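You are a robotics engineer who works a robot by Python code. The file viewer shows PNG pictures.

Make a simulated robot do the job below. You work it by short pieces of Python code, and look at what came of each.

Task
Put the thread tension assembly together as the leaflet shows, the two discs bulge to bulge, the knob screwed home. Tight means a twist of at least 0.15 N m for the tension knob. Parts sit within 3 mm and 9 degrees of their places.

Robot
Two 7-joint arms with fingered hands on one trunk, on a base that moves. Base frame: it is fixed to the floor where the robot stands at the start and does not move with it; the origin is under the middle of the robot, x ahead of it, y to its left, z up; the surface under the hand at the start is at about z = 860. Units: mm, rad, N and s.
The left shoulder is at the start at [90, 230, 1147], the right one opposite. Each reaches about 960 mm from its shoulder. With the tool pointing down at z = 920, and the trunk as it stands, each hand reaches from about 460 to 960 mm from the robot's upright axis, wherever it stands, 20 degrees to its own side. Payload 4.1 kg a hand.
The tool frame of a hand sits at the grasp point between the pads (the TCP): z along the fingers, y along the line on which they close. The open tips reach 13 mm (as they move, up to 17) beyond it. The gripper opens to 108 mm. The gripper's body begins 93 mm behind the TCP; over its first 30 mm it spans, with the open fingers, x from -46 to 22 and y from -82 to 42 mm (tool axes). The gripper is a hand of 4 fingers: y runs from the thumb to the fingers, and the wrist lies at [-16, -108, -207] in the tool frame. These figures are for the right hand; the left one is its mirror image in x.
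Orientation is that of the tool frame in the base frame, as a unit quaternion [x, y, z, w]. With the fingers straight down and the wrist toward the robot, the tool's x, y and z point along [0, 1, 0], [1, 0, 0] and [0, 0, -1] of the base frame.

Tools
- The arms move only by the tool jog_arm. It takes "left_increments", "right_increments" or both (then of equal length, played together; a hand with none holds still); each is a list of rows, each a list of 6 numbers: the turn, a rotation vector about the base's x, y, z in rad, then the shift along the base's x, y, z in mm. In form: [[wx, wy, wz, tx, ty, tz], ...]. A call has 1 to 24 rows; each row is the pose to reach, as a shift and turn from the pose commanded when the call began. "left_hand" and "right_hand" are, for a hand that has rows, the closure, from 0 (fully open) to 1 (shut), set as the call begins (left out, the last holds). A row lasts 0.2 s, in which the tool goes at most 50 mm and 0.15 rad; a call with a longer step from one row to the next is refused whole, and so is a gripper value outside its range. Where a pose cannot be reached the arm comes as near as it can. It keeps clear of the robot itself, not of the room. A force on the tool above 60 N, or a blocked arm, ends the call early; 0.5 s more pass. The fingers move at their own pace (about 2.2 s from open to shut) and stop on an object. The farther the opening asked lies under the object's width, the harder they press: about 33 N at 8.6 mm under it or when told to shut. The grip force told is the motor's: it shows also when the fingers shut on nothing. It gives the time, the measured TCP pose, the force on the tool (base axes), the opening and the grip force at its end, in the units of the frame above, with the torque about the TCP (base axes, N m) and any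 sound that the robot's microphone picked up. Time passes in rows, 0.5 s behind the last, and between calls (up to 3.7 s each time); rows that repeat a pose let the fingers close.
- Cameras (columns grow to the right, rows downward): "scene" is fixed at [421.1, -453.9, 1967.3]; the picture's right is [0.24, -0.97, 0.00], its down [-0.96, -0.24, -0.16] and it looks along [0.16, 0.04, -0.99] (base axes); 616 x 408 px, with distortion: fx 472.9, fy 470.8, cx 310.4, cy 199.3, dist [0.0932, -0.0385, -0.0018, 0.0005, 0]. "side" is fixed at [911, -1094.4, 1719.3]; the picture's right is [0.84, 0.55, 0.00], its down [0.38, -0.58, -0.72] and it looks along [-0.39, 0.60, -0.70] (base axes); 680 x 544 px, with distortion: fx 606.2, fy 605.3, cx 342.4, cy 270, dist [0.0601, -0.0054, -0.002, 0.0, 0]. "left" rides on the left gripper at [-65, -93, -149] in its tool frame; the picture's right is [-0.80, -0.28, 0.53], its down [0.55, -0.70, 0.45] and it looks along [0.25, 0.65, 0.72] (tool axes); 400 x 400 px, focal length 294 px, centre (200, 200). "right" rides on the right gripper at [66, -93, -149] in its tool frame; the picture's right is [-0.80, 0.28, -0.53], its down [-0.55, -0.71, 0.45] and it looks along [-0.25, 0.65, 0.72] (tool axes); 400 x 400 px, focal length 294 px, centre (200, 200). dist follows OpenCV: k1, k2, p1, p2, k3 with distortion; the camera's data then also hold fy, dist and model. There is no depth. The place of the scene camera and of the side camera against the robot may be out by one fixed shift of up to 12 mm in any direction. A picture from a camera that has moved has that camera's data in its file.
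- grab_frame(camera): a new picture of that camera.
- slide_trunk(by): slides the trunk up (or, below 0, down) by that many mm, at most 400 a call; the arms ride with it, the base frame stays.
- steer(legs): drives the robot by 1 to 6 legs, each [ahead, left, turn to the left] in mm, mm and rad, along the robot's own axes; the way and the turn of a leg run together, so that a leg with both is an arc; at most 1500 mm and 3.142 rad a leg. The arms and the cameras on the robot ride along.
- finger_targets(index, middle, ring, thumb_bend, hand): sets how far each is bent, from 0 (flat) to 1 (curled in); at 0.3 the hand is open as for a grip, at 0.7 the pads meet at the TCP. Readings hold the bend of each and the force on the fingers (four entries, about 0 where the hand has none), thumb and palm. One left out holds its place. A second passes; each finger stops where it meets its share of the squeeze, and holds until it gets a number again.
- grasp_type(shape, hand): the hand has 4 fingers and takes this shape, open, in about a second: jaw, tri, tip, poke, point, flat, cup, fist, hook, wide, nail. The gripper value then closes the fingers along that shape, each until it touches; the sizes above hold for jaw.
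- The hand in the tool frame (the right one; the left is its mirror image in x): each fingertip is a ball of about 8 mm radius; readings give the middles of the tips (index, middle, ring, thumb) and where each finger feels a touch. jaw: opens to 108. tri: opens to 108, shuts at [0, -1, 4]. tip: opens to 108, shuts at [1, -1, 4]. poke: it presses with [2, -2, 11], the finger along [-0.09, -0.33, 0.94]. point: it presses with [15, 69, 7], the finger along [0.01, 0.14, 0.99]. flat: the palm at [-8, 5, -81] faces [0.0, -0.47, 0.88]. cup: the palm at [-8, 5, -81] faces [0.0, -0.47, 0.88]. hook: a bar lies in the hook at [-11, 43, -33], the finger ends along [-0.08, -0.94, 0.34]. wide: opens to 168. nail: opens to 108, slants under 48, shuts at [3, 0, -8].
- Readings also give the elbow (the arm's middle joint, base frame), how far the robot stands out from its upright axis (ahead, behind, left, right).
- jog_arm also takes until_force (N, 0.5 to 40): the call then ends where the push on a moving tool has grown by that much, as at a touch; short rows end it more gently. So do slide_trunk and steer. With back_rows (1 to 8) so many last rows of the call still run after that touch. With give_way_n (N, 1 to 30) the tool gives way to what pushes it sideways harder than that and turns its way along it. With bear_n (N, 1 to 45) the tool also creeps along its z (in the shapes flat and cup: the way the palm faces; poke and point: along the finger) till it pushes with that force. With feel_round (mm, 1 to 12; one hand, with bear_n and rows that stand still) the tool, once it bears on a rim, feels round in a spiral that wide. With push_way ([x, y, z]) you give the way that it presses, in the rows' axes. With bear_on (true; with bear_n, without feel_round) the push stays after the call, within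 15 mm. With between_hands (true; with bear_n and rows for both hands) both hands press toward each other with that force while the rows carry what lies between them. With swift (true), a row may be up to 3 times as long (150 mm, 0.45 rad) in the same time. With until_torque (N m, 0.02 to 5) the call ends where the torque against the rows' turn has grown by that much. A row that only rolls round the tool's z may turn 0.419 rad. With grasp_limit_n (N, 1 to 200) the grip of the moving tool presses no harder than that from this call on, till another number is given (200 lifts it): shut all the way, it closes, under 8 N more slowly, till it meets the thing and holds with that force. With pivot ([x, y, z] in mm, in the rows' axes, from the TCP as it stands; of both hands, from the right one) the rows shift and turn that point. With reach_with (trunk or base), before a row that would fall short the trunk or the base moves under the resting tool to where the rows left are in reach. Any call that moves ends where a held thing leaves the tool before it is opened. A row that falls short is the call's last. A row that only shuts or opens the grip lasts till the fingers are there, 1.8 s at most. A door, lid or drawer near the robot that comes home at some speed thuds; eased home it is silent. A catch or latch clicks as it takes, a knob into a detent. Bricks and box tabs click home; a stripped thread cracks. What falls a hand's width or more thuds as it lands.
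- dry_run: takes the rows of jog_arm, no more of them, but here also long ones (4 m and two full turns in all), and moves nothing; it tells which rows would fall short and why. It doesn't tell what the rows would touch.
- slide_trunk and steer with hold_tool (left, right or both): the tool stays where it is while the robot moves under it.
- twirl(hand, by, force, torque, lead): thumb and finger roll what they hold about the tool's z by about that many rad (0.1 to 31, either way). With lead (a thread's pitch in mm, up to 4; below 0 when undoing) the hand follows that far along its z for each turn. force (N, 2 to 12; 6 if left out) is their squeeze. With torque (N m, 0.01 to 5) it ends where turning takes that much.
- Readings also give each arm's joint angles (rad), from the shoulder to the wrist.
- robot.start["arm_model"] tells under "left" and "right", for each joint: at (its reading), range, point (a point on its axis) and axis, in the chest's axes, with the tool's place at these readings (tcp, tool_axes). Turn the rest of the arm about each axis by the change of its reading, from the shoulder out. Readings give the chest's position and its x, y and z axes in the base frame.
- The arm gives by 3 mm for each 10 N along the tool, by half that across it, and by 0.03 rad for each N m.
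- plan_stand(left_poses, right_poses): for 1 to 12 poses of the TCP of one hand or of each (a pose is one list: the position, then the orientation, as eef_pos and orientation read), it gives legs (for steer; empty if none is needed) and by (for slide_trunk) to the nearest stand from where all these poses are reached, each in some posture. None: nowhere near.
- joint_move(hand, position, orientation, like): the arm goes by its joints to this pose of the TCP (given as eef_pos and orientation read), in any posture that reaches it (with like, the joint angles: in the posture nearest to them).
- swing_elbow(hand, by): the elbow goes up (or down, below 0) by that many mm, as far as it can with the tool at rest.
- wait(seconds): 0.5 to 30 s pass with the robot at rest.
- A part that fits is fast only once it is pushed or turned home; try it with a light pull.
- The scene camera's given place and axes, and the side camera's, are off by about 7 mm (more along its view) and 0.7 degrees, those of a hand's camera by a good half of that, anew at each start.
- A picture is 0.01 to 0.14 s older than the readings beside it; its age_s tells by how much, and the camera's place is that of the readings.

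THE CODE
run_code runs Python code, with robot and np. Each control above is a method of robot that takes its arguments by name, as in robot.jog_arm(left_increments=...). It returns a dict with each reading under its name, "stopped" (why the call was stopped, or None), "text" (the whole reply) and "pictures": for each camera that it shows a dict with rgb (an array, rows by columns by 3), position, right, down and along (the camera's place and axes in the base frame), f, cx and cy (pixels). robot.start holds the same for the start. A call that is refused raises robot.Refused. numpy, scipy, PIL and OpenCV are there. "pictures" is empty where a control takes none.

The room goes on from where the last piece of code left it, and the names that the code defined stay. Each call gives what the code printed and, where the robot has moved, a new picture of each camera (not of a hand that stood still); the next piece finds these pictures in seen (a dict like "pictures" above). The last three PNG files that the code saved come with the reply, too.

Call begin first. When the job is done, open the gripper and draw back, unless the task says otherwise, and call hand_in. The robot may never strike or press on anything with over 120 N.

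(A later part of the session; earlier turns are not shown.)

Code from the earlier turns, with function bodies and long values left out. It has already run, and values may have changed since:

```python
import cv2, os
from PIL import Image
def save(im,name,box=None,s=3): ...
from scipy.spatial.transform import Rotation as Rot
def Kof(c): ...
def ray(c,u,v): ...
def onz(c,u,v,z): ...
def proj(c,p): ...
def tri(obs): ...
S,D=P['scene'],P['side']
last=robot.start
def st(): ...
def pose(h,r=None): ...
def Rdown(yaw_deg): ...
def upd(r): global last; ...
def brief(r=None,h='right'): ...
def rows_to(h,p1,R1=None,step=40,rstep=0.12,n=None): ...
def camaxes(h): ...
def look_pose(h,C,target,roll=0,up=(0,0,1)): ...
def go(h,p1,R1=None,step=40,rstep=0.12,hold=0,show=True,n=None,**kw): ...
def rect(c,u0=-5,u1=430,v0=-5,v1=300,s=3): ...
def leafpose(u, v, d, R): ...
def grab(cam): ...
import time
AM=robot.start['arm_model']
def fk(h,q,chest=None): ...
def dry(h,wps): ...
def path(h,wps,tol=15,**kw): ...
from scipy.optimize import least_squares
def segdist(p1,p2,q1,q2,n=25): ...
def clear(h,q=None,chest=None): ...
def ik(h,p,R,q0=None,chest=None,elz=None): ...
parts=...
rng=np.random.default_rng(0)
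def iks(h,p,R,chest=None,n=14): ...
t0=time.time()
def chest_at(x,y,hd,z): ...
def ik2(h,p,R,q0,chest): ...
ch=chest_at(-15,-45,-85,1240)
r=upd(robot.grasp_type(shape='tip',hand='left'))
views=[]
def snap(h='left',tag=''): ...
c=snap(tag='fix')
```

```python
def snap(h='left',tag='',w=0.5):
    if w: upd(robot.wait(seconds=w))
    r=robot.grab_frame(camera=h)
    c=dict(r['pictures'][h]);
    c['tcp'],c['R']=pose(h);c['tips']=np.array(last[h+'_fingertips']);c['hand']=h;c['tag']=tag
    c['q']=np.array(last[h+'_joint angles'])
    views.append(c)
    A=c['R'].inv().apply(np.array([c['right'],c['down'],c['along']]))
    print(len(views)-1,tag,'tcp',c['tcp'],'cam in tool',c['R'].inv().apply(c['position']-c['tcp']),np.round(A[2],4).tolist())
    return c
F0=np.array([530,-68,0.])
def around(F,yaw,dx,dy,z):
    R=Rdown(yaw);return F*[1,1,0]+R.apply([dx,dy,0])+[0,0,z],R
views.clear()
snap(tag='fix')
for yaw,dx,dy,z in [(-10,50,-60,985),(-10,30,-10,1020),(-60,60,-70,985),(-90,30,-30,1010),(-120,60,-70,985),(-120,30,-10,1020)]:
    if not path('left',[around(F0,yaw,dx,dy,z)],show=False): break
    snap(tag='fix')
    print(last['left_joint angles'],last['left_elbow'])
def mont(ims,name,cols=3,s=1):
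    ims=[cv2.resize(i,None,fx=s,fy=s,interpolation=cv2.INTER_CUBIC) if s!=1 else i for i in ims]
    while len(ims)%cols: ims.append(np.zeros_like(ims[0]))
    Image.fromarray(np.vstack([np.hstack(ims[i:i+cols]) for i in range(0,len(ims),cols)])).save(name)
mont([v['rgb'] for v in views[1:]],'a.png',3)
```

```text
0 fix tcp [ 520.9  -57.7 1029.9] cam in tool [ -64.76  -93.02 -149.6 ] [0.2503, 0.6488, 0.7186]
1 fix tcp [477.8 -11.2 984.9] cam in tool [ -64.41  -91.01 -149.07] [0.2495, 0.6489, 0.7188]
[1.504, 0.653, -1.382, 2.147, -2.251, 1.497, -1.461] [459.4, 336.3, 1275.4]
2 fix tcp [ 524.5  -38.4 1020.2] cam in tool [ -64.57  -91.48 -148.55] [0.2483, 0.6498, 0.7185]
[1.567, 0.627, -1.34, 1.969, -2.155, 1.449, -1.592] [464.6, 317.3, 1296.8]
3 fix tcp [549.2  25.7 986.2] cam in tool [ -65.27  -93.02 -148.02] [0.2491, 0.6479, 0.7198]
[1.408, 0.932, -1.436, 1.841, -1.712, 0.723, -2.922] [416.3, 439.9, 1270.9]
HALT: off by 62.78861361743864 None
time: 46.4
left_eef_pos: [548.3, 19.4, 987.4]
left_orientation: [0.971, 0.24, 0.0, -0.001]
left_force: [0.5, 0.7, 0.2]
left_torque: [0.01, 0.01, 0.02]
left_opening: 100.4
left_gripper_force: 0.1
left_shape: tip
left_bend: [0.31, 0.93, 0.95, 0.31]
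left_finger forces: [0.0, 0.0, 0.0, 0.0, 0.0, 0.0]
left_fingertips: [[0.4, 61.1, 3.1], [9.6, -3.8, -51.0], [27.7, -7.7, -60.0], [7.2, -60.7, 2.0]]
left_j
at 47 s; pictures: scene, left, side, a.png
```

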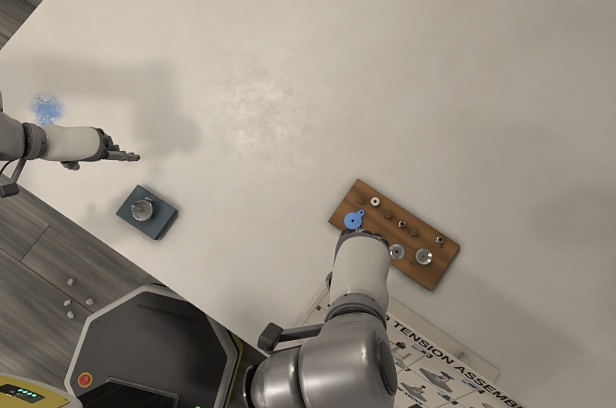

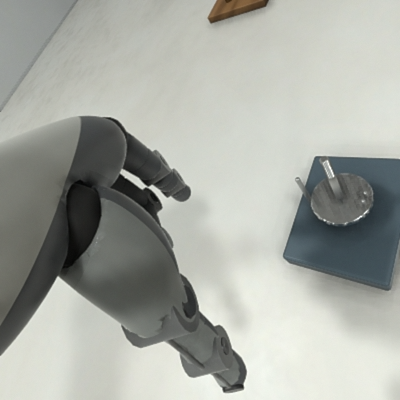

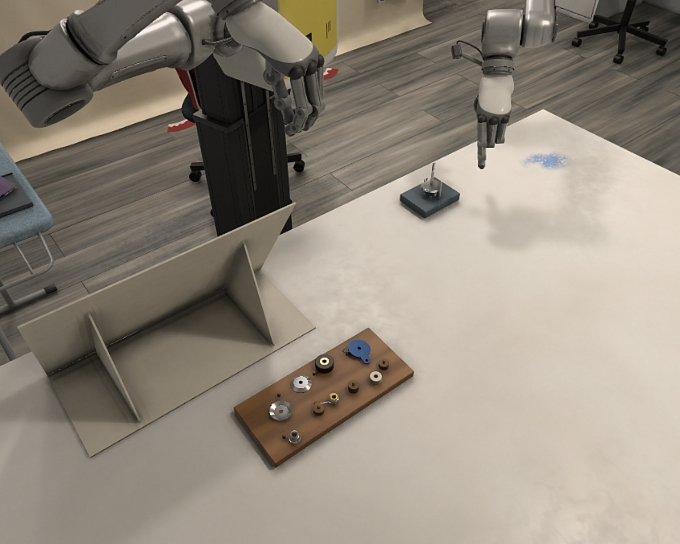

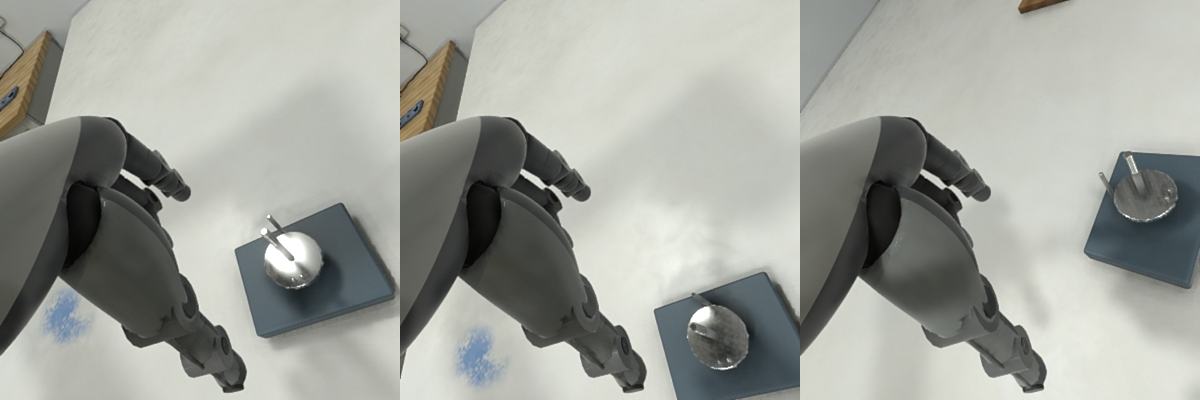

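```python
for i,uv in enumerate([(268,282),(293,260),(317,337),(345,195)]):
    print(i,onz(views[i],*uv,903))
print('now',onz(seen['left'],342,198,903),onz(seen['scene'],142,209,903),onz(S,158,188,903))
print('corners v0',[onz(views[0],*uv,876) for uv in [(279.5,226),(346,272),(273,360),(219,300)]])
print('corners v1',[onz(views[1],*uv,876) for uv in [(341,203),(393,292),(257,333),(235,250)]])
print('corners now',[onz(seen['left'],*uv,876) for uv in [(316,157),(391,285),(283,256)]])
print('stud top',tri([(views[0],240,263.5),(D,453.5,176)]))
print('stud top',tri([(views[0],240,263.5),(views[1],264,232)]))
print(last['text'])
save(seen['side']['rgb'],'a.png',(380,120,520,240),7)
```

```text
0 [532.87 -70.62 903.  ]
1 [478.36 -50.73 903.  ]
2 [478.55 -51.56 903.  ]
3 [476.71 -52.23 903.  ]
now [476.2  -51.11 903.  ] [477.82 -48.89 903.  ] [532.76 -69.   903.  ]
corners v0 [array([ 557.07, -136.38,  876.  ]), array([ 477.19, -109.68,  876.  ]), array([511.94,  -7.55, 876.  ]), array([591.27, -32.85, 876.  ])]
corners v1 [array([ 502.93, -115.59,  876.  ]), array([424.42, -89.53, 876.  ]), array([460.66,  13.89, 876.  ]), array([537.13, -11.82, 876.  ])]
corners now [array([ 499.16, -117.09,  876.  ]), array([453.35,  12.69, 876.  ]), array([534.39, -14.37, 876.  ])]
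stud top (array([530.58, -72.36, 963.78]), [3.4, 3.4])
stud top (array([ 451.56,  -56.51, 1056.37]), [24.8, 24.8])
time: 46.4
left_eef_pos: [548.3, 19.4, 987.4]
left_orientation: [0.971, 0.24, 0.0, -0.001]
left_force: [0.5, 0.7, 0.2]
left_torque: [0.01, 0.01, 0.02]
left_opening: 100.4
left_gripper_force: 0.1
left_shape: tip
left_bend: [0.31, 0.93, 0.95, 0.31]
left_finger forces: [0.0, 0.0, 0.0, 0.0, 0.0, 0.0]
left_fingertips: [[0.4, 61.1, 3.1], [9.6, -3.8, -51.0], [27.7, -7.7, -60.0], [7.2, -60.7, 2.0]]
left_joint angles: [1.548, 0.925, -1.621, 1.822, -1.592, 0.592, -2.988]
left_elbow: [418.3, 424.7, 1311.7]
left hand out of reach, approached as far as the arm can: row 1 (row 1: joint 7 at its end (1 is at the shoulder); short by 8.0 mm and 0.052 rad)
right_eef_pos: [454.7, -498.4, 1280.7]
right_orientation: [0.709, 0.705, 0.001, 0.001]
right_force: [0.1, -0.2, 1.3]
right_torque: [-0.02, 0.02, -0.03]
right_opening: 5.8
right_gripper_force: 0.1
right_shape: jaw
right_bend: [0.69, 0.69, 0.68, 0.68]
right_finger forces: [0.1, 0.0, 0.0, 0.0, 0.0, 0.1]
right_fingertips: [[8.0, 9.1, 4.3], [-10.3, 10.0, 3.5], [-27.3, 12.2, 0.1], [1.2, -12.7, 3.0]]
right_joint angles: [-0.04, 1.63, 0.757, 2.149, 1.648, -1.6, 0.611]
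right_elbow: [88.0, -617.8, 1281.9]
left joints allow a turn about the tool's z of: [0.0, 0.0]
trunk travel left (down, up): [-745.0, 195.0]
robot x, y, heading: [1.2, -2.4, -0.001]
stands out: [620.0, 289.0, 501.0, 695.0]
chest position: [4.8, -2.1, 1238.3]
chest axes: [[1.0, 0.0, -0.0032], [0.0, 1.0, 0.0019], [0.0032, -0.0019, 1.0]]
at 47 s; pictures: a.png
```

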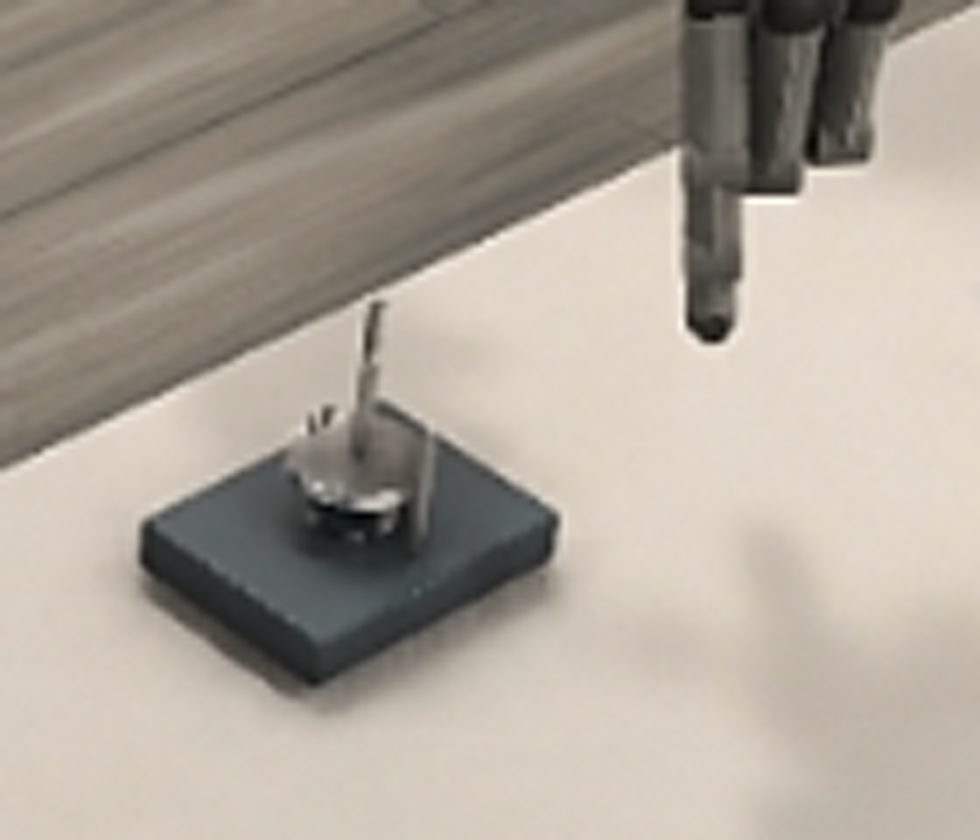

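```python
LOG=[]
KN=set(robot.start.keys())
def upd(r):
    global last
    if 'left_eef_pos' in r: last=r
    LOG.append(r['text'])
    for ln in r['text'].split('\n'):
        k=ln.split(':')[0]
        if k not in KN and 'joints allow' not in ln: print('   >>',ln[:400])
    return r
path('left',[([560,30,1130],Rdown(-55))])
r=upd(robot.joint_move(hand='left',position=[560,30,1130],orientation=list(Rdown(-60).as_quat()),like=[1.5,0.9,-1.45,1.84,1.45,-0.7,0.2]));brief(r,'left');print(r['left_joint angles'])
```

```text
t=50.0 stop=None p=[ 559.    28.8 1128.9] yaw=-55.4 z=[0.0, 0.0, -1.0] F=[-0.5, 0.4, -0.6] T=[-0.03, -0.02, -0.01] open=100.4 gf=0.0 ff=[0.0, 0.0, 0.1, 0.1, 0.1, 0.0] elbow=[391.2, 437.2, 1384.9]
t=54.1 stop=None p=[ 559.3   29.5 1128.9] yaw=-59.7 z=[-0.002, 0.001, -1.0] F=[-0.7, 0.2, 0.1] T=[0.01, -0.02, 0.01] open=100.4 gf=0.1 ff=[0.0, 0.0, 0.1, 0.0, 0.1, 0.1] elbow=[400.6, 458.1, 1301.4]
[1.459, 1.004, -1.14, 2.199, 1.419, -1.038, 0.545]
at 54 s; pictures: scene, left, side
```

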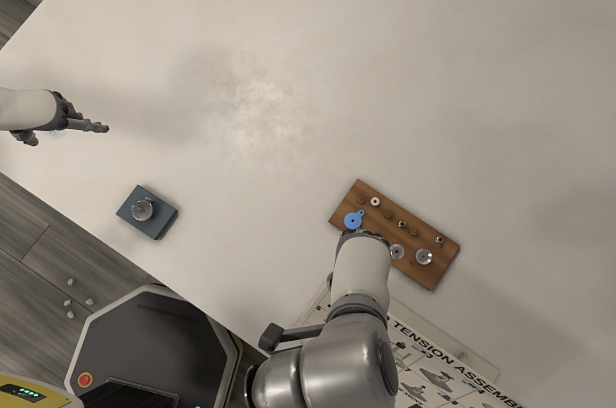

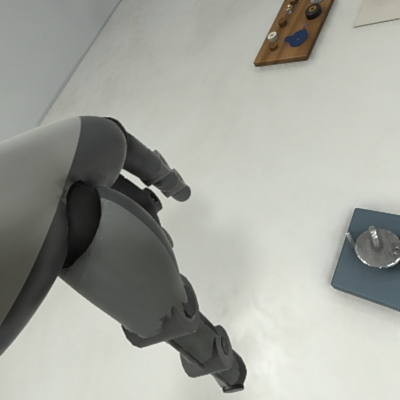

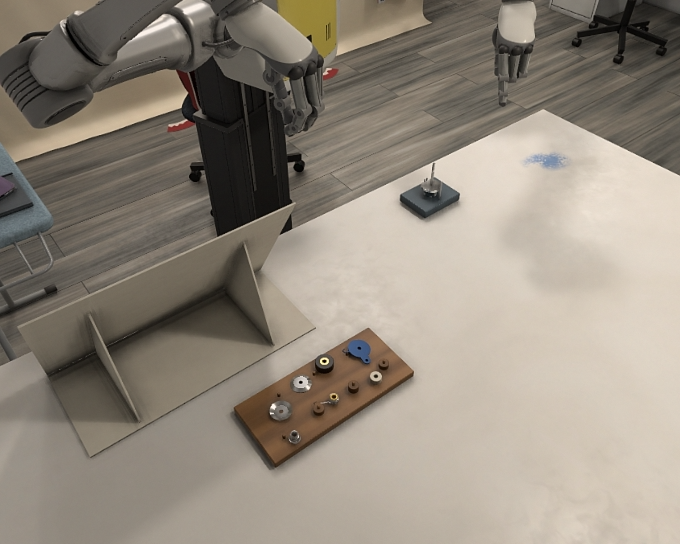

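```python
F0=np.array([477,-51,0.])
for yaw,dx,dy,z in [(-60,40,-40,1005),(-90,50,-60,1000),(-120,50,-60,1000),(-120,20,-10,1030),(-145,50,-60,1000),(-100,70,-130,1000)]:
    if not path('left',[around(F0,yaw,dx,dy,z)],show=False): break
    snap(tag='fix')
    print(last['left_joint angles'],last['left_elbow'])
mont([v['rgb'] for v in views[4:]],'a.png',3)
```

```text
>> left_mean force: [0.05, 0.35, -0.32]
   >> right_mean force: [0.33, 0.21, 0.3]
4 fix tcp [ 492.2    2.4 1008.2] cam in tool [ -63.96  -93.36 -149.15] [0.2487, 0.6481, 0.7198]
[1.227, 0.892, -1.278, 2.375, 0.948, -1.054, 0.789] [409.3, 443.8, 1207.4]
   >> left_mean force: [-0.25, 0.03, -0.22]
   >> right_mean force: [-0.29, -0.29, -0.04]
5 fix tcp [527.9  11.7 999.1] cam in tool [ -65.41  -93.24 -148.73] [0.2492, 0.6494, 0.7184]
[1.332, 0.909, -1.307, 2.129, 1.56, -0.831, -0.113] [414.1, 438.9, 1243.4]
   >> left_mean force: [0.18, 0.13, -0.3]
   >> right_mean force: [-0.15, 0.05, -0.07]
6 fix tcp [549.3 -25.5 999.7] cam in tool [ -64.91  -92.85 -148.5 ] [0.246, 0.6481, 0.7207]
[1.365, 0.686, -1.196, 1.777, 1.97, -1.14, -0.843] [451.7, 364.0, 1227.7]
   >> left_mean force: [-0.2, -0.15, -0.37]
   >> right_mean force: [-0.17, -0.38, -0.24]
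7 fix tcp [ 499.6  -52.7 1030.4] cam in tool [ -67.07  -94.57 -148.96] [0.2476, 0.6501, 0.7183]
[1.436, 0.696, -1.208, 1.936, 1.962, -1.075, -0.675] [455.2, 359.2, 1251.5]
   >> left_mean force: [-0.1, 0.11, -0.05]
   >> right_mean force: [0.07, -0.48, -0.12]
8 fix tcp [554.5 -58.7 998.4] cam in tool [ -67.    -93.71 -148.25] [0.2518, 0.6496, 0.7174]
[1.443, 0.487, -1.178, 1.496, 2.117, -1.442, -1.272] [473.0, 282.1, 1223.2]
   >> left_mean force: [-0.02, 0.27, 0.15]
   >> right_mean force: [-0.06, 0.0, -0.13]
9 fix tcp [ 565.9   66.5 1001.6] cam in tool [ -64.79  -95.35 -147.51] [0.248, 0.6511, 0.7174]
[1.312, 0.949, -1.232, 1.948, 1.874, -0.969, -0.599] [407.4, 454.1, 1246.6]
at 74 s; pictures: scene, left, side, a.png
```

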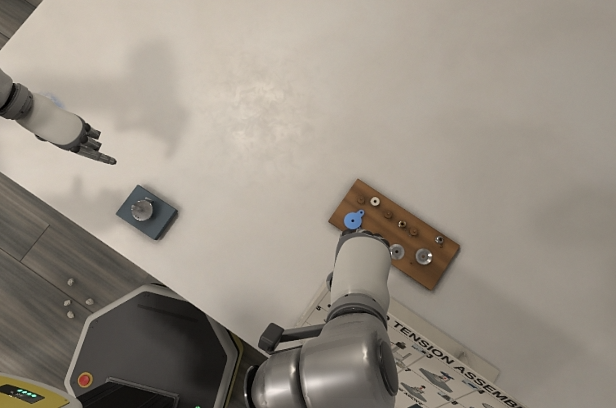

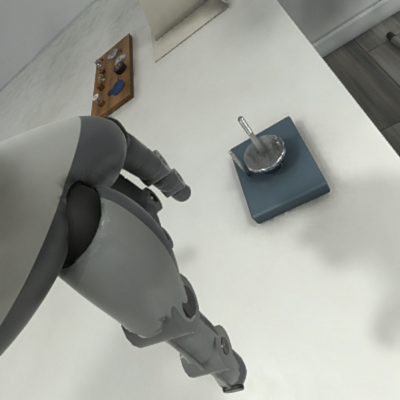

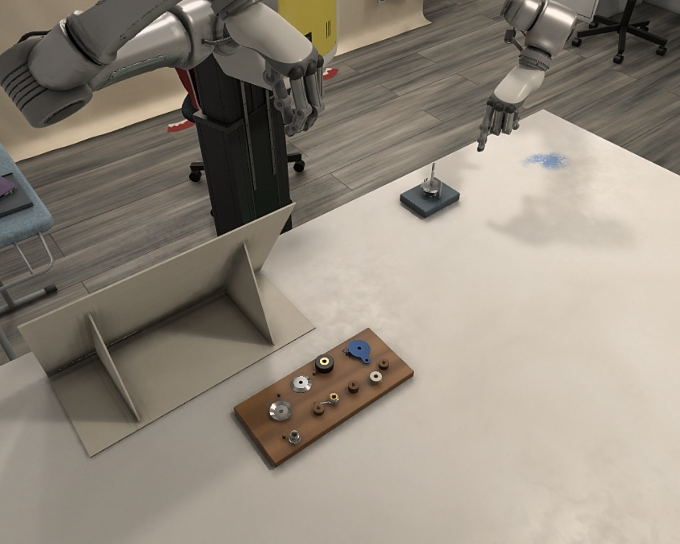

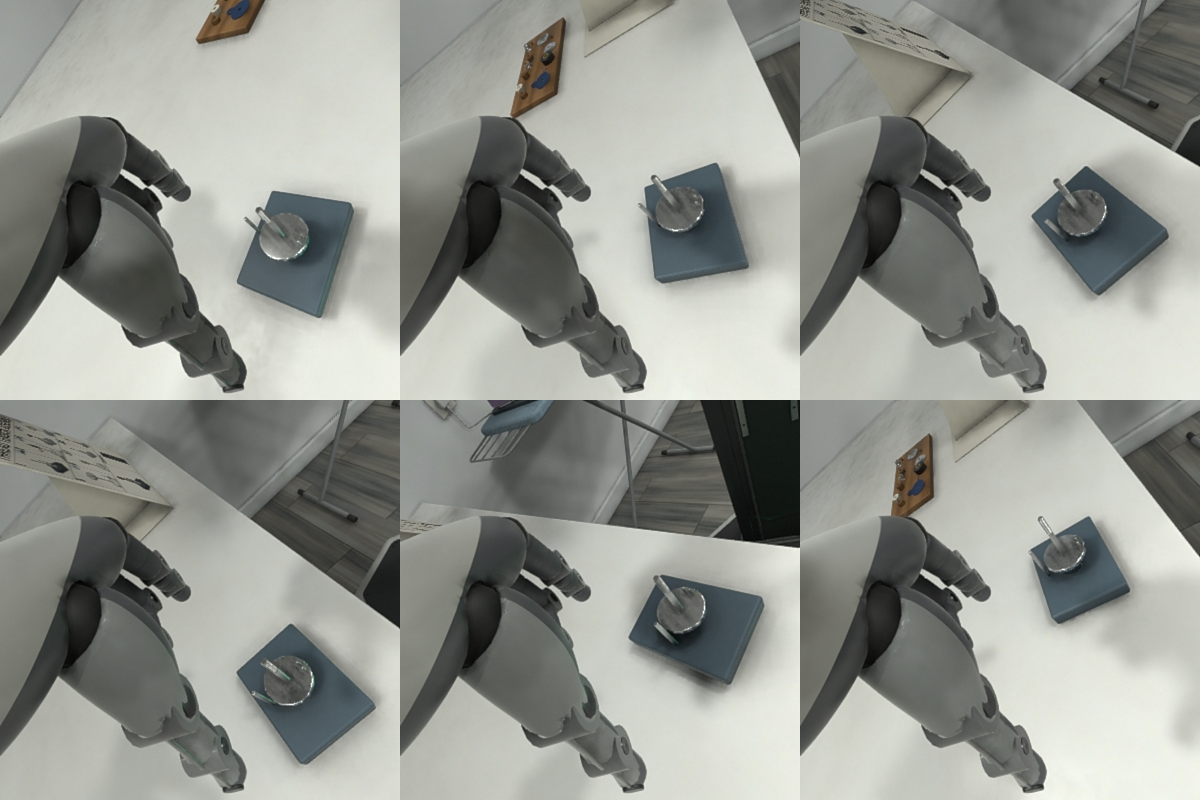

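```python
from scipy.ndimage import map_coordinates, gaussian_filter
KN|={'left_mean force','right_mean force'}
MC={'left':np.zeros(6),'right':np.zeros(6)}   # mount correction in camera axes: rotvec, shift
def corr(c,m=None):
    if 'hand' not in c: return c
    m=MC[c['hand']] if m is None else m
    A=np.array([c['right'],c['down'],c['along']]).T
    u,_,vt=np.linalg.svd(A);A=u@vt
    A2=A@Rot.from_rotvec(m[:3]).as_matrix()
    d=dict(c);d['position']=c['position']+A@m[3:6];d['right'],d['down'],d['along']=A2.T;d.pop('hand')
    return d
def pj(c,p):
    p=np.atleast_2d(p)-c['position']
    z=p@c['along']
    return np.stack([p@c['right']/z*c['f']+c['cx'],p@c['down']/z*c['f']+c['cy']],1)
def boxpts(b):
    x,y,a,L,W,z1,z0=b
    e1=np.array([np.cos(a),np.sin(a),0]);e2=np.array([-np.sin(a),np.cos(a),0])
    cs=[np.array([x,y,0])+sx*W/2*e1+sy*L/2*e2 for sx,sy in [(1,1),(1,-1),(-1,-1),(-1,1)]]
    ns=[e1,-e2,-e1,e2]
    return cs,ns
def box_samples(b,c):
    cs,ns=boxpts(b);out=[]
    for k in range(4):
        front=(c['position']-cs[k])@ns[k]>0
        for s in np.linspace(.1,.9,14): out.append((k,front,s))
    return out
def bp(b,k,front,s):
    cs,ns=boxpts(b);return cs[k]*(1-s)+cs[(k+1)%4]*s+[0,0,b[6] if front else b[5]]
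def edge_find(g,uv,nrm,rad):
    t=np.arange(-rad,rad+.01,.25)
    pr=map_coordinates(g,[uv[1]+t*nrm[1],uv[0]+t*nrm[0]],order=1,mode='nearest')
    d=np.gradient(pr);return t,pr,d
def box_obs(b,c0,rad=6,m=None):
    c=corr(c0,m);im=c['rgb'].astype(float)
    g=gaussian_filter(im[...,0],0.6);blue=gaussian_filter(im[...,2]-im[...,0],0.8)
    cen=pj(c,[b[0],b[1],b[5]])[0];obs=[]
    for k,front,s in box_samples(b,c):
        a=pj(c,bp(b,k,front,s))[0];a2=pj(c,bp(b,k,front,s+.01))[0]
        if not(8<a[0]<392 and 8<a[1]<392): continue
        tn=(a2-a)/np.linalg.norm(a2-a);nr=np.array([tn[1],-tn[0]])
        if nr@(a-cen)<0:nr=-nr
        t,pr,d=edge_find(g,a,nr,rad);i=np.argmax(d)
        if i<3 or i>len(t)-4 or d[i]<4: continue
        w=np.clip(d[i-3:i+4]-d[i]*.5,0,None);tt=(t[i-3:i+4]*w).sum()/w.sum()
        e=a+tt*nr;q=e-2.5*nr
        if map_coordinates(blue,[[q[1]],[q[0]]],order=1)[0]<5: continue
        obs.append((k,front,s,e,nr))
    return obs
b=np.array([477,-51,np.radians(-19),108,84,876,860.]);m=np.zeros(6)
VS=views[1:10]
for it,rad in enumerate((9,6,4,3)):
    OB=[box_obs(b,c,rad,m) for c in VS]
    def res(x,split=False):
        out=[]
        for c0,ob in zip(VS,OB):
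            c=corr(c0,x[7:])
            uv=pj(c,np.array([bp(x[:7],k,f,s) for k,f,s,_,_ in ob]))
            out.append(((uv-np.array([o[3] for o in ob]))*np.array([o[4] for o in ob])).sum(1))
        if split:return out
        return np.concatenate(out+[x[7:10]/0.007*.5,x[10:]/3*.5])
    s=least_squares(res,np.r_[b,m],loss='soft_l1',f_scale=.5);b,m=s.x[:7],s.x[7:]
    print(b,np.degrees(b[2]),np.degrees(m[:3]),m[3:],[round(float(np.std(o)),2) for o in res(s.x,True)],[len(o) for o in OB])
```

```text
[477.94 -48.91  -0.33 109.82  83.65 883.13 865.8 ] -19.091798194754166 [ 0.44 -0.36  0.59] [ 0.    2.39 -3.61] [0.18, 0.45, 0.36, 0.33, 0.38, 0.31, 0.65, 0.4, 0.82] [41, 25, 37, 54, 52, 55, 56, 44, 54]
[477.93 -48.89  -0.33 109.74  83.63 882.97 865.34] -19.08436898356637 [ 0.44 -0.36  0.61] [ 0.13  2.43 -3.56] [0.16, 0.43, 0.38, 0.32, 0.37, 0.32, 0.69, 0.41, 0.87] [43, 29, 37, 55, 52, 54, 56, 43, 54]
[477.94 -48.89  -0.33 109.74  83.64 882.98 865.38] -19.08177205064835 [ 0.45 -0.33  0.61] [ 0.01  2.46 -3.51] [0.16, 0.43, 0.39, 0.31, 0.36, 0.31, 0.19, 0.41, 0.54] [43, 29, 37, 55, 52, 54, 55, 43, 53]
[477.93 -48.89  -0.33 109.75  83.64 882.98 865.37] -19.082004943608965 [ 0.45 -0.33  0.61] [ 0.01  2.51 -3.52] [0.17, 0.43, 0.39, 0.31, 0.36, 0.31, 0.19, 0.41, 0.54] [43, 29, 37, 55, 53, 54, 55, 44, 53]
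at 74 s; pictures: none, as the robot has not moved
```

```python
cps=np.array([c['R'].inv().apply(c['position']-c['tcp']) for c in views]);print(cps.mean(0),cps.std(0))
Am=Rot.from_matrix([c['R'].inv().as_matrix()@np.array([c['right'],c['down'],c['along']]).T for c in views]);Amean=Am.mean();print(np.degrees((Am*Amean.inv()).as_rotvec().std(0)))
def from_eef(c):
    d=dict(c);d['position']=c['tcp']+c['R'].apply(cps.mean(0));d['right'],d['down'],d['along']=(c['R']*Amean).as_matrix().T;return d
VS0=VS;VS=[from_eef(c) for c in VS0]
s2=least_squares(res,np.r_[b,m],loss='soft_l1',f_scale=.5);print(s2.x,[round(float(np.std(o)),2) for o in res(s2.x,True)])
VS=VS0
# per view shifts
for c0,ob in zip(VS,OB):
    def f(x):
        c=corr(c0,m);c['position']=c['position']+x
        uv=pj(c,np.array([bp(b,k,f,s) for k,f,s,_,_ in ob]))
        return ((uv-np.array([o[3] for o in ob]))*np.array([o[4] for o in ob])).sum(1)
    ss=least_squares(f,np.zeros(3),loss='soft_l1',f_scale=.3);print(ss.x,round(np.std(ss.fun),2),c0['position']-from_eef(c0)['position'])
MC['left']=m.copy()
def crop(c,P3,half=40,s=8,marks=None):
    cc=corr(c);uv=proj(cc,P3);x0,y0=int(round(uv[0]))-half,int(round(uv[1]))-half
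    M=np.array([[s,0,(-x0+.5)*s-.5],[0,s,(-y0+.5)*s-.5]])
    im=cv2.warpAffine(c['rgb'],M,(2*half*s,2*half*s),flags=cv2.INTER_CUBIC)
    if marks is not None:
        for mk in marks:
            pts=np.atleast_2d(proj(cc,mk));q=pts@M[:,:2].T+M[:,2]
            for p in q: cv2.circle(im,(int(round(p[0])),int(round(p[1]))),1 if len(q)>4 else 2,(255,0,0),-1)
    cv2.putText(im,f'{x0},{y0} x{s}',(4,14),cv2.FONT_HERSHEY_SIMPLEX,.5,(255,255,0),1)
    return im
mont([crop(views[i],[478,-49,930],40,6) for i in (1,3,4,6,8,9)],'a.png',3)
```

```text
[ -65.21  -93.16 -148.64] [0.99 1.21 0.58]
[0.06 0.11 0.09]
[477.57 -50.78  -0.32 108.79  83.29 879.61 862.15  -0.01  -0.01   0.     2.08  -0.93   2.3 ] [0.3, 0.13, 0.61, 0.19, 0.47, 0.22, 0.14, 0.66, 0.22]
[ 0.06 -0.15 -0.07] 0.13 [2.26 0.41 0.44]
[-0.31  0.37  0.  ] 0.17 [ 1.77  0.35 -0.09]
[0.45 0.51 0.55] 0.14 [ 0.03 -0.15 -0.62]
[-0.31 -0.21  0.53] 0.13 [0.99 0.8  0.52]
[-0.35  0.22 -0.09] 0.2 [-0.2   0.08  0.09]
[-0.44  0.01 -0.1 ] 0.07 [ 0.11 -0.42 -0.13]
[ 0.05 -0.33 -0.29] 0.08 [-0.89  2.16  0.33]
[ 0.35  0.24 -0.15] 0.19 [-0.57  1.78 -0.37]
[ 0.5  -1.33 -1.01] 0.12 [ 0.79  2.09 -1.1 ]
at 74 s; pictures: a.png
```

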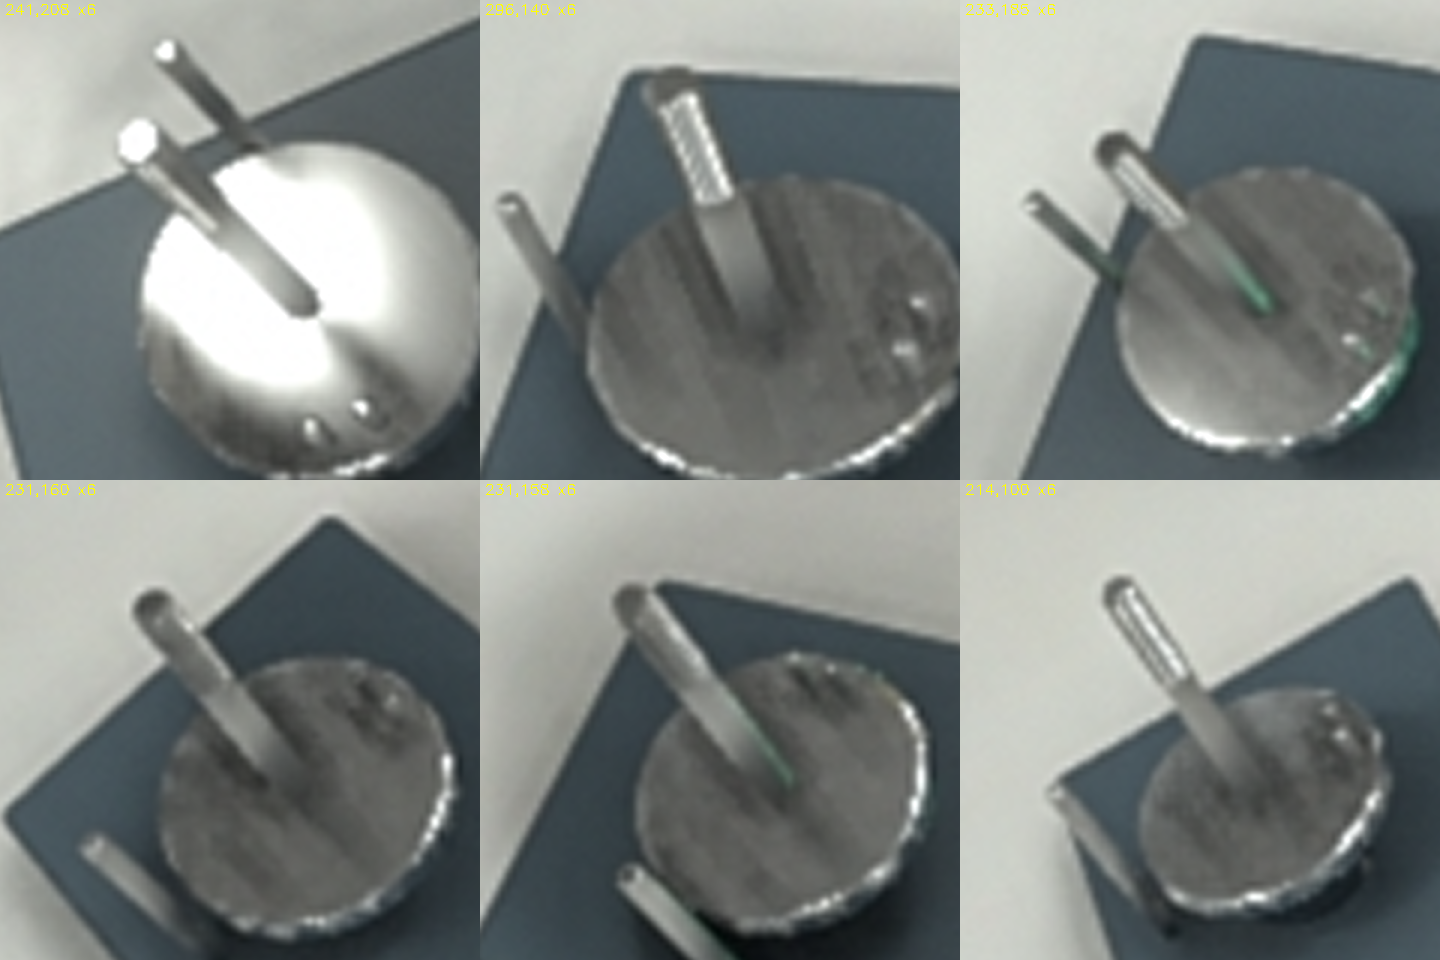

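```python
TILES=[]
def tiles(cs,P3,name,half=40,s=6,cols=3,marks=None,gain=None):
    global TILES
    ims=[];TILES=[]
    for i,c in enumerate(cs):
        Pi=P3[i] if np.ndim(P3)==2 else P3
        cc=corr(c);uv=proj(cc,Pi);x0,y0=int(round(uv[0]))-half,int(round(uv[1]))-half
        im=crop(c,Pi,half,s,marks)
        if gain: im=(255*(im/255.)**gain).astype(np.uint8)
        ims.append(im);TILES.append((c,x0,y0,s,2*half*s,cols))
    mont(ims,name,cols)
def T(X,Y,tl=None):
    tl=tl or TILES
    W=tl[0][4];cols=tl[0][5];i=int(Y//W)*cols+int(X//W)
    c,x0,y0,s,_,_=tl[i]
    return corr(c),x0+(X%W+.5)/s-.5,y0+(Y%W+.5)/s-.5
tiles([views[i] for i in (1,3,4,6,8,9)],[478,-49,930],'/tmp/x.png')
print('stud',tri([T(137,140),T(670,88),T(1112,148),T(151,606),T(632,600),T(1117,590)]))
print('pin',tri([T(166,50),T(508,205),T(1032,204),T(92,846),T(628,877),T(1057,793)]))
print('short a',tri([T(312,427),T(905,349),T(1350,342),T(392,700),T(1342,735)]))
print('short b',tri([T(362,408),T(918,302),T(1372,297),T(1330,709)]))
print('platform',tri([T(313,308),T(777,333),T(1265,308),T(302,795),T(780,790),T(1260,797)]))
print('thread start',tri([T(222,222),T(717,203),T(1177,217),T(222,688),T(698,682),T(1182,682)]))
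# fixed shift between camera data and TCP readings?
A=np.vstack([np.hstack([c['R'].as_matrix(),np.eye(3)[:,:2]]) for c in views]);y=np.concatenate([c['position']-c['tcp'] for c in views])
x,*_=np.linalg.lstsq(A,y,rcond=None);print(x,(A@x-y).reshape(-1,3).std(0))
```

```text
stud (array([477.45, -48.49, 964.61]), [0.5, 0.6, 0.3, 0.6, 0.3, 0.5])
pin (array([504.49, -57.82, 933.12]), [0.4, 0.7, 0.8, 0.8, 0.5, 0.7])
short a (array([461.44, -39.23, 913.82]), [0.4, 0.6, 0.6, 0.2, 0.3])
short b (array([458.99, -45.71, 913.87]), [0.5, 0.2, 0.4, 0.2])
platform (array([477.3 , -49.01, 904.86]), [0.2, 0.9, 0.5, 1.0, 0.2, 0.5])
thread start (array([477.17, -48.61, 940.29]), [0.5, 0.3, 1.0, 0.5, 0.3, 0.4])
[ -66.17  -92.25 -148.64    0.98    1.54] [0.52 0.77 0.57]
at 74 s; pictures: x.png
```

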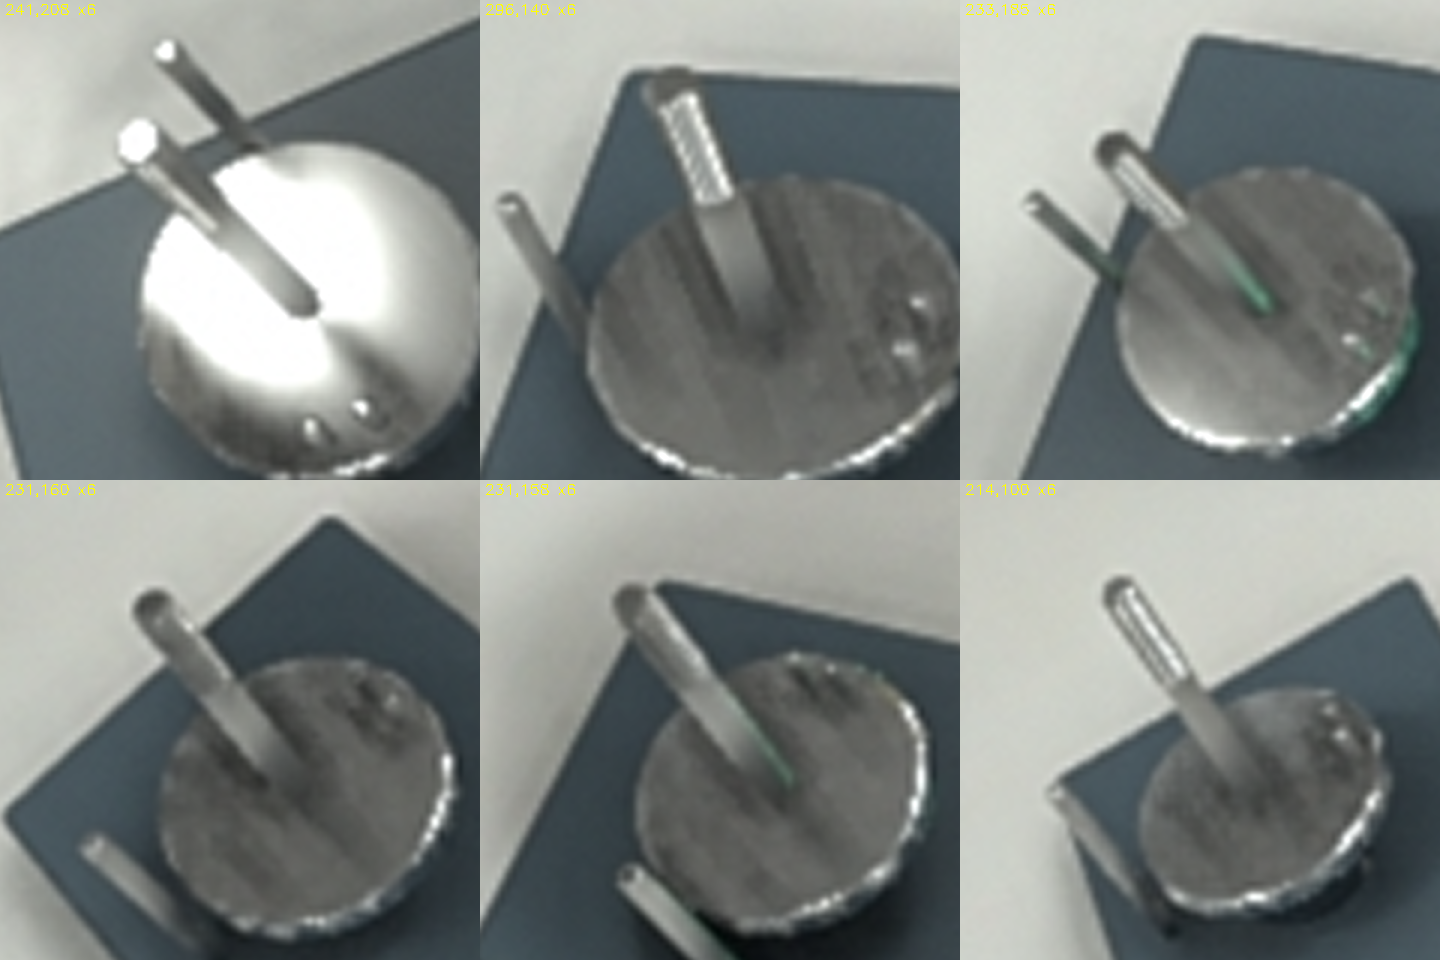

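```python
L='left'
path(L,[([600,20,960],Rdown(-80))],show=False)
for cl in (0.6,0.8,0.95):
    upd(robot.jog_arm(left_increments=[[0]*6]*3,left_hand=cl))
    c=snap(tag='tips');print(cl,last['left_opening'],last['left_fingertips'])
def circ(C,r,n=40,ax=(0,0,1)):
    ax=np.array(ax,float);ax/=np.linalg.norm(ax);e1=np.cross(ax,[1,0.3,0.1]);e1/=np.linalg.norm(e1);e2=np.cross(ax,e1)
    t=np.linspace(0,2*np.pi,n,endpoint=False)[:,None];return np.array(C)+r*(np.cos(t)*e1+np.sin(t)*e2)
def tipmarks(c,cam=None,idx=(0,3)):
    cam=corr(cam or c)
    return [circ(c['tcp']+c['R'].apply(c['tips'][i]),8,24,c['tcp']+c['R'].apply(c['tips'][i])-cam['position']) for i in idx]
mont([crop(c,c['tcp'],50,5,tipmarks(c)) for c in views[-3:]],'a.png',3)
path(L,[([600,20,895],Rdown(-80))],show=False)
r=go(L,[600,20,865],None,step=2,until_force=2);print(r['text'][:900])
upd(robot.wait(seconds=.5));brief(h=L);print(last['left_mean force'],last['left_fingertips'])
go(L,[600,20,930],None)
```

```text
10 tips tcp [600.9  19.9 958.1] cam in tool [ -63.58  -94.1  -148.23] [0.25, 0.6476, 0.7199]
0.6 43.0 [[-0.4, 29.4, 3.6], [9.6, -3.8, -51.0], [27.7, -7.7, -60.0], [2.8, -29.8, 3.4]]
11 tips tcp [600.9  19.9 958.1] cam in tool [ -63.58  -94.1  -148.23] [0.25, 0.6476, 0.7199]
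0.8 21.7 [[0.0, 18.0, 4.0], [9.4, -3.9, -50.6], [27.7, -7.7, -60.0], [0.4, -19.6, 3.2]]
12 tips tcp [600.9  19.9 958.1] cam in tool [ -63.58  -94.1  -148.23] [0.25, 0.6476, 0.7199]
0.95 3.9 [[-1.0, 10.2, 5.4], [9.8, -3.6, -49.7], [27.5, -8.0, -59.6], [-0.3, -12.8, 3.8]]
   >> stopped in row 13 (left hand): the force on the tool changed by as much as was asked; the commanded pose now lies on the row's line, as far along as the tool got
t=87.1 stop=stopped in row 13 (left hand): the force on the tool changed by as much as was asked; the commanded pose now lies on the row's line, as far along as the tool got p=[600.6  19.3 873.1] yaw=-80.1 z=[-0.002, -0.002, -1.0] F=[0.1, 0.4, 1.0] T=[-0.01, -0.01, -0.01] open=3.9 gf=0.0 ff=[0.1, 0.0, 0.0, 0.0, 0.1, 0.0] elbow=[417.9, 412.1, 1171.7]
time: 87.1
left_eef_pos: [600.6, 19.3, 873.1]
left_orientation: [0.996, 0.086, -0.001, 0.001]
left_force: [0.1, 0.4, 1.0]
left_torque: [-0.01, -0.01, -0.01]
left_opening: 3.9
left_gripper_force: 0.0
left_shape: tip
left_bend: [0.67, 0.93, 0.95, 0.69]
left_finger forces: [0.1, 0.0, 0.0, 0.0, 0.1, 0.0]
left_fingertips: [[-1.0, 10.2, 5.4], [9.8, -3.6, -49.7], [27.5, -8.0, -59.6], [-0.3, -12.8, 3.8]]
left_joint angles: [1.187, 0.778, -1.421, 1.831, 1.391, -0.689, -0.131]
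left_elbow: [417.9, 412.1, 1171.7]
right_eef_pos: [454.1, -497.5, 1279.4]
right_orientation: [0.709, 0.705, 0.001, 0.001]
right_force: [0.5, -0.1, 0.1]
right_torque: [0.01, 0.02, 0.04]
right_opening: 5.8
right_gripper_force: 0.1
right_shape: jaw
right_bend: [0.69, 0.69, 0.68, 0.68]
right_finger forces: [0.0, 0.0, 0.1, 0.0, 0.0, 0.0]
right_fingertips: [[8.0, 9.1, 4.3], [-10.3, 10.0, 3.5], [-27.3, 12.2, 0.1], [1.2, -12.7, 3.0]
t=87.6 stop=None p=[600.6  19.4 873.1] yaw=-80.1 z=[-0.002, -0.002, -1.0] F=[-0.5, -0.5, 0.2] T=[0.0, -0.01, 0.01] open=3.9 gf=0.0 ff=[0.1, 0.0, 0.0, 0.0, 0.0, 0.1] elbow=[417.9, 412.1, 1171.7]
[0.05, 0.17, 0.12] [[-1.0, 10.2, 5.4], [9.8, -3.6, -49.7], [27.5, -8.0, -59.6], [-0.3, -12.8, 3.8]]
t=88.5 stop=None p=[598.8  21.8 931.4] yaw=-80.1 z=[-0.002, -0.002, -1.0] F=[-0.9, 1.0, -0.1] T=[0.0, 0.01, -0.02] open=3.9 gf=0.1 ff=[0.0, 0.0, 0.1, 0.0, 0.0, 0.0] elbow=[421.0, 426.5, 1206.6]
at 88 s; pictures: scene, left, side, a.png
```

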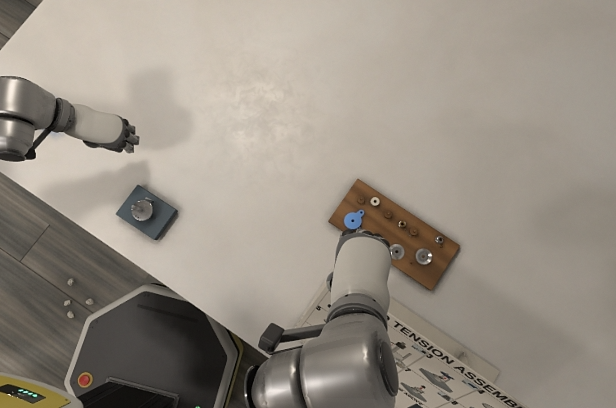

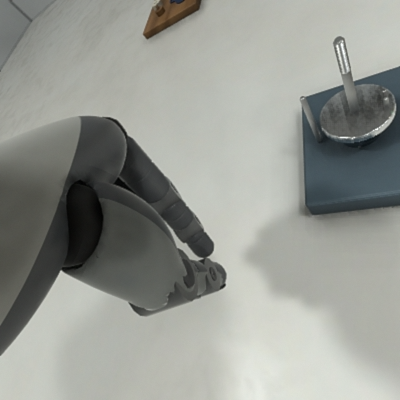

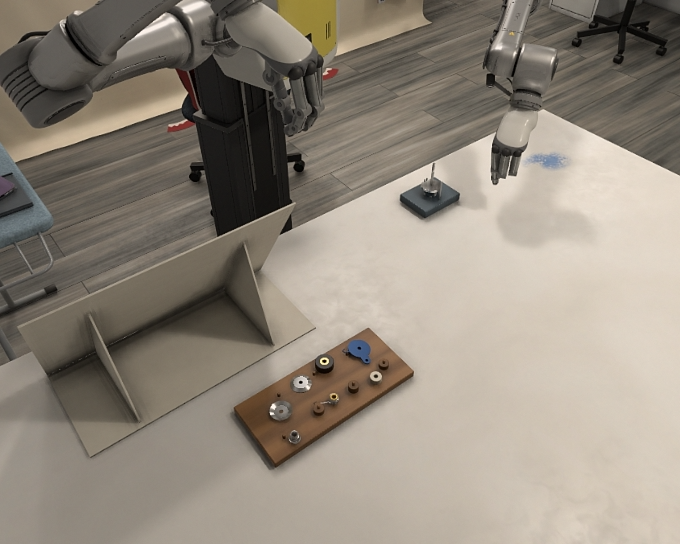

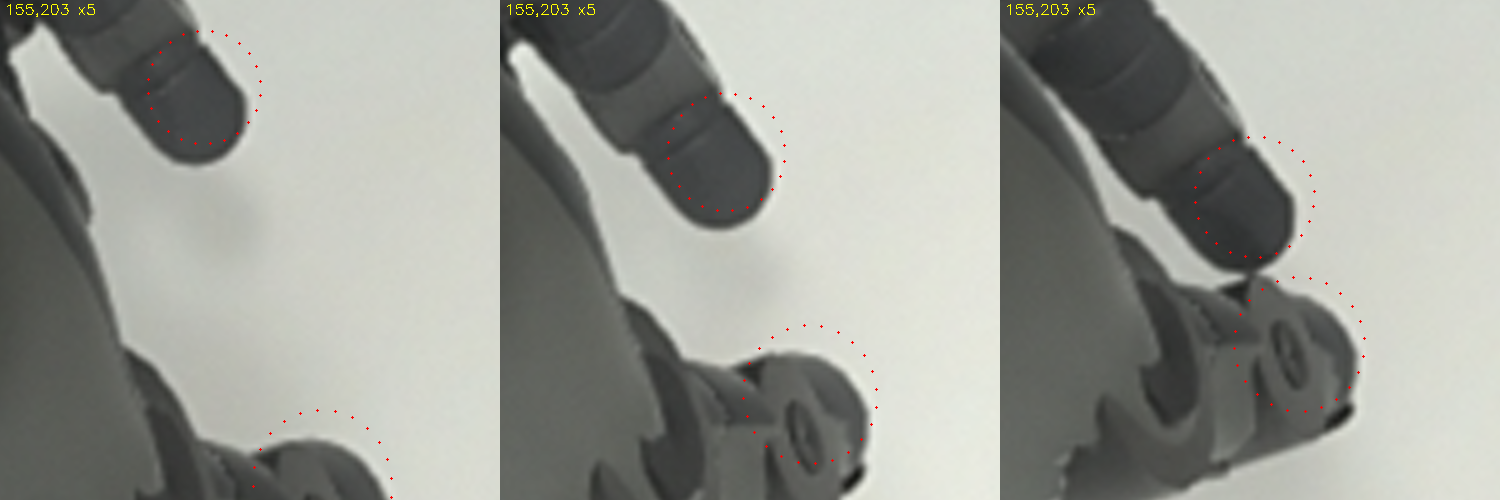

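```python
def campose(h,T3,px,dist,R):
    cp,ax=camaxes(h)
    d=R.apply(ax[2]+ax[0]*(px[0]-200)/294+ax[1]*(px[1]-200)/294);d/=np.linalg.norm(d)
    return np.array(T3)-d*dist-R.apply(cp),R
def tilt(yaw,ax_,ay_): return Rdown(yaw)*Rot.from_euler('xy',[ax_,ay_],degrees=True)
Fc=np.array([478,-49,880.])
plan=[((300,150),420,tilt(-80,0,0)),((300,300),420,tilt(-100,0,0)),((280,110),330,tilt(-90,20,0)),((300,200),300,tilt(-90,-20,0)),((290,100),260,tilt(-100,0,20)),((310,300),300,tilt(-100,0,-20)),((250,70),450,tilt(-110,25,0))]
wps=[campose(L,Fc,*p) for p in plan]
for p,R in wps: print(p,R.apply([0,0,1]))
dry(L,[([600,20,1040],Rdown(-80))]+wps);
```

```text
[ 557.75  140.29 1054.85] [ 0.  0. -1.]
[ 486.29  -23.27 1129.6 ] [ 0.  0. -1.]
[585.57  66.04 999.97] [-0.    0.34 -0.94]
[550.31  49.11 958.18] [ 0.   -0.34 -0.94]
[587.86  31.34 939.79] [ 0.34 -0.06 -0.94]
[549.65 -72.21 999.62] [-0.34  0.06 -0.94]
[ 661.76  108.91 1089.03] [ 0.14  0.4  -0.91]
every row is in reach
left fingertips at the last pose, as now bent (base frame): [[660.0, 103.0, 1079.0], [666.0, 89.0, 1135.0], [682.0, 83.0, 1145.0], [667.0, 121.0, 1090.0]]
at 88 s; pictures: scene, side
```

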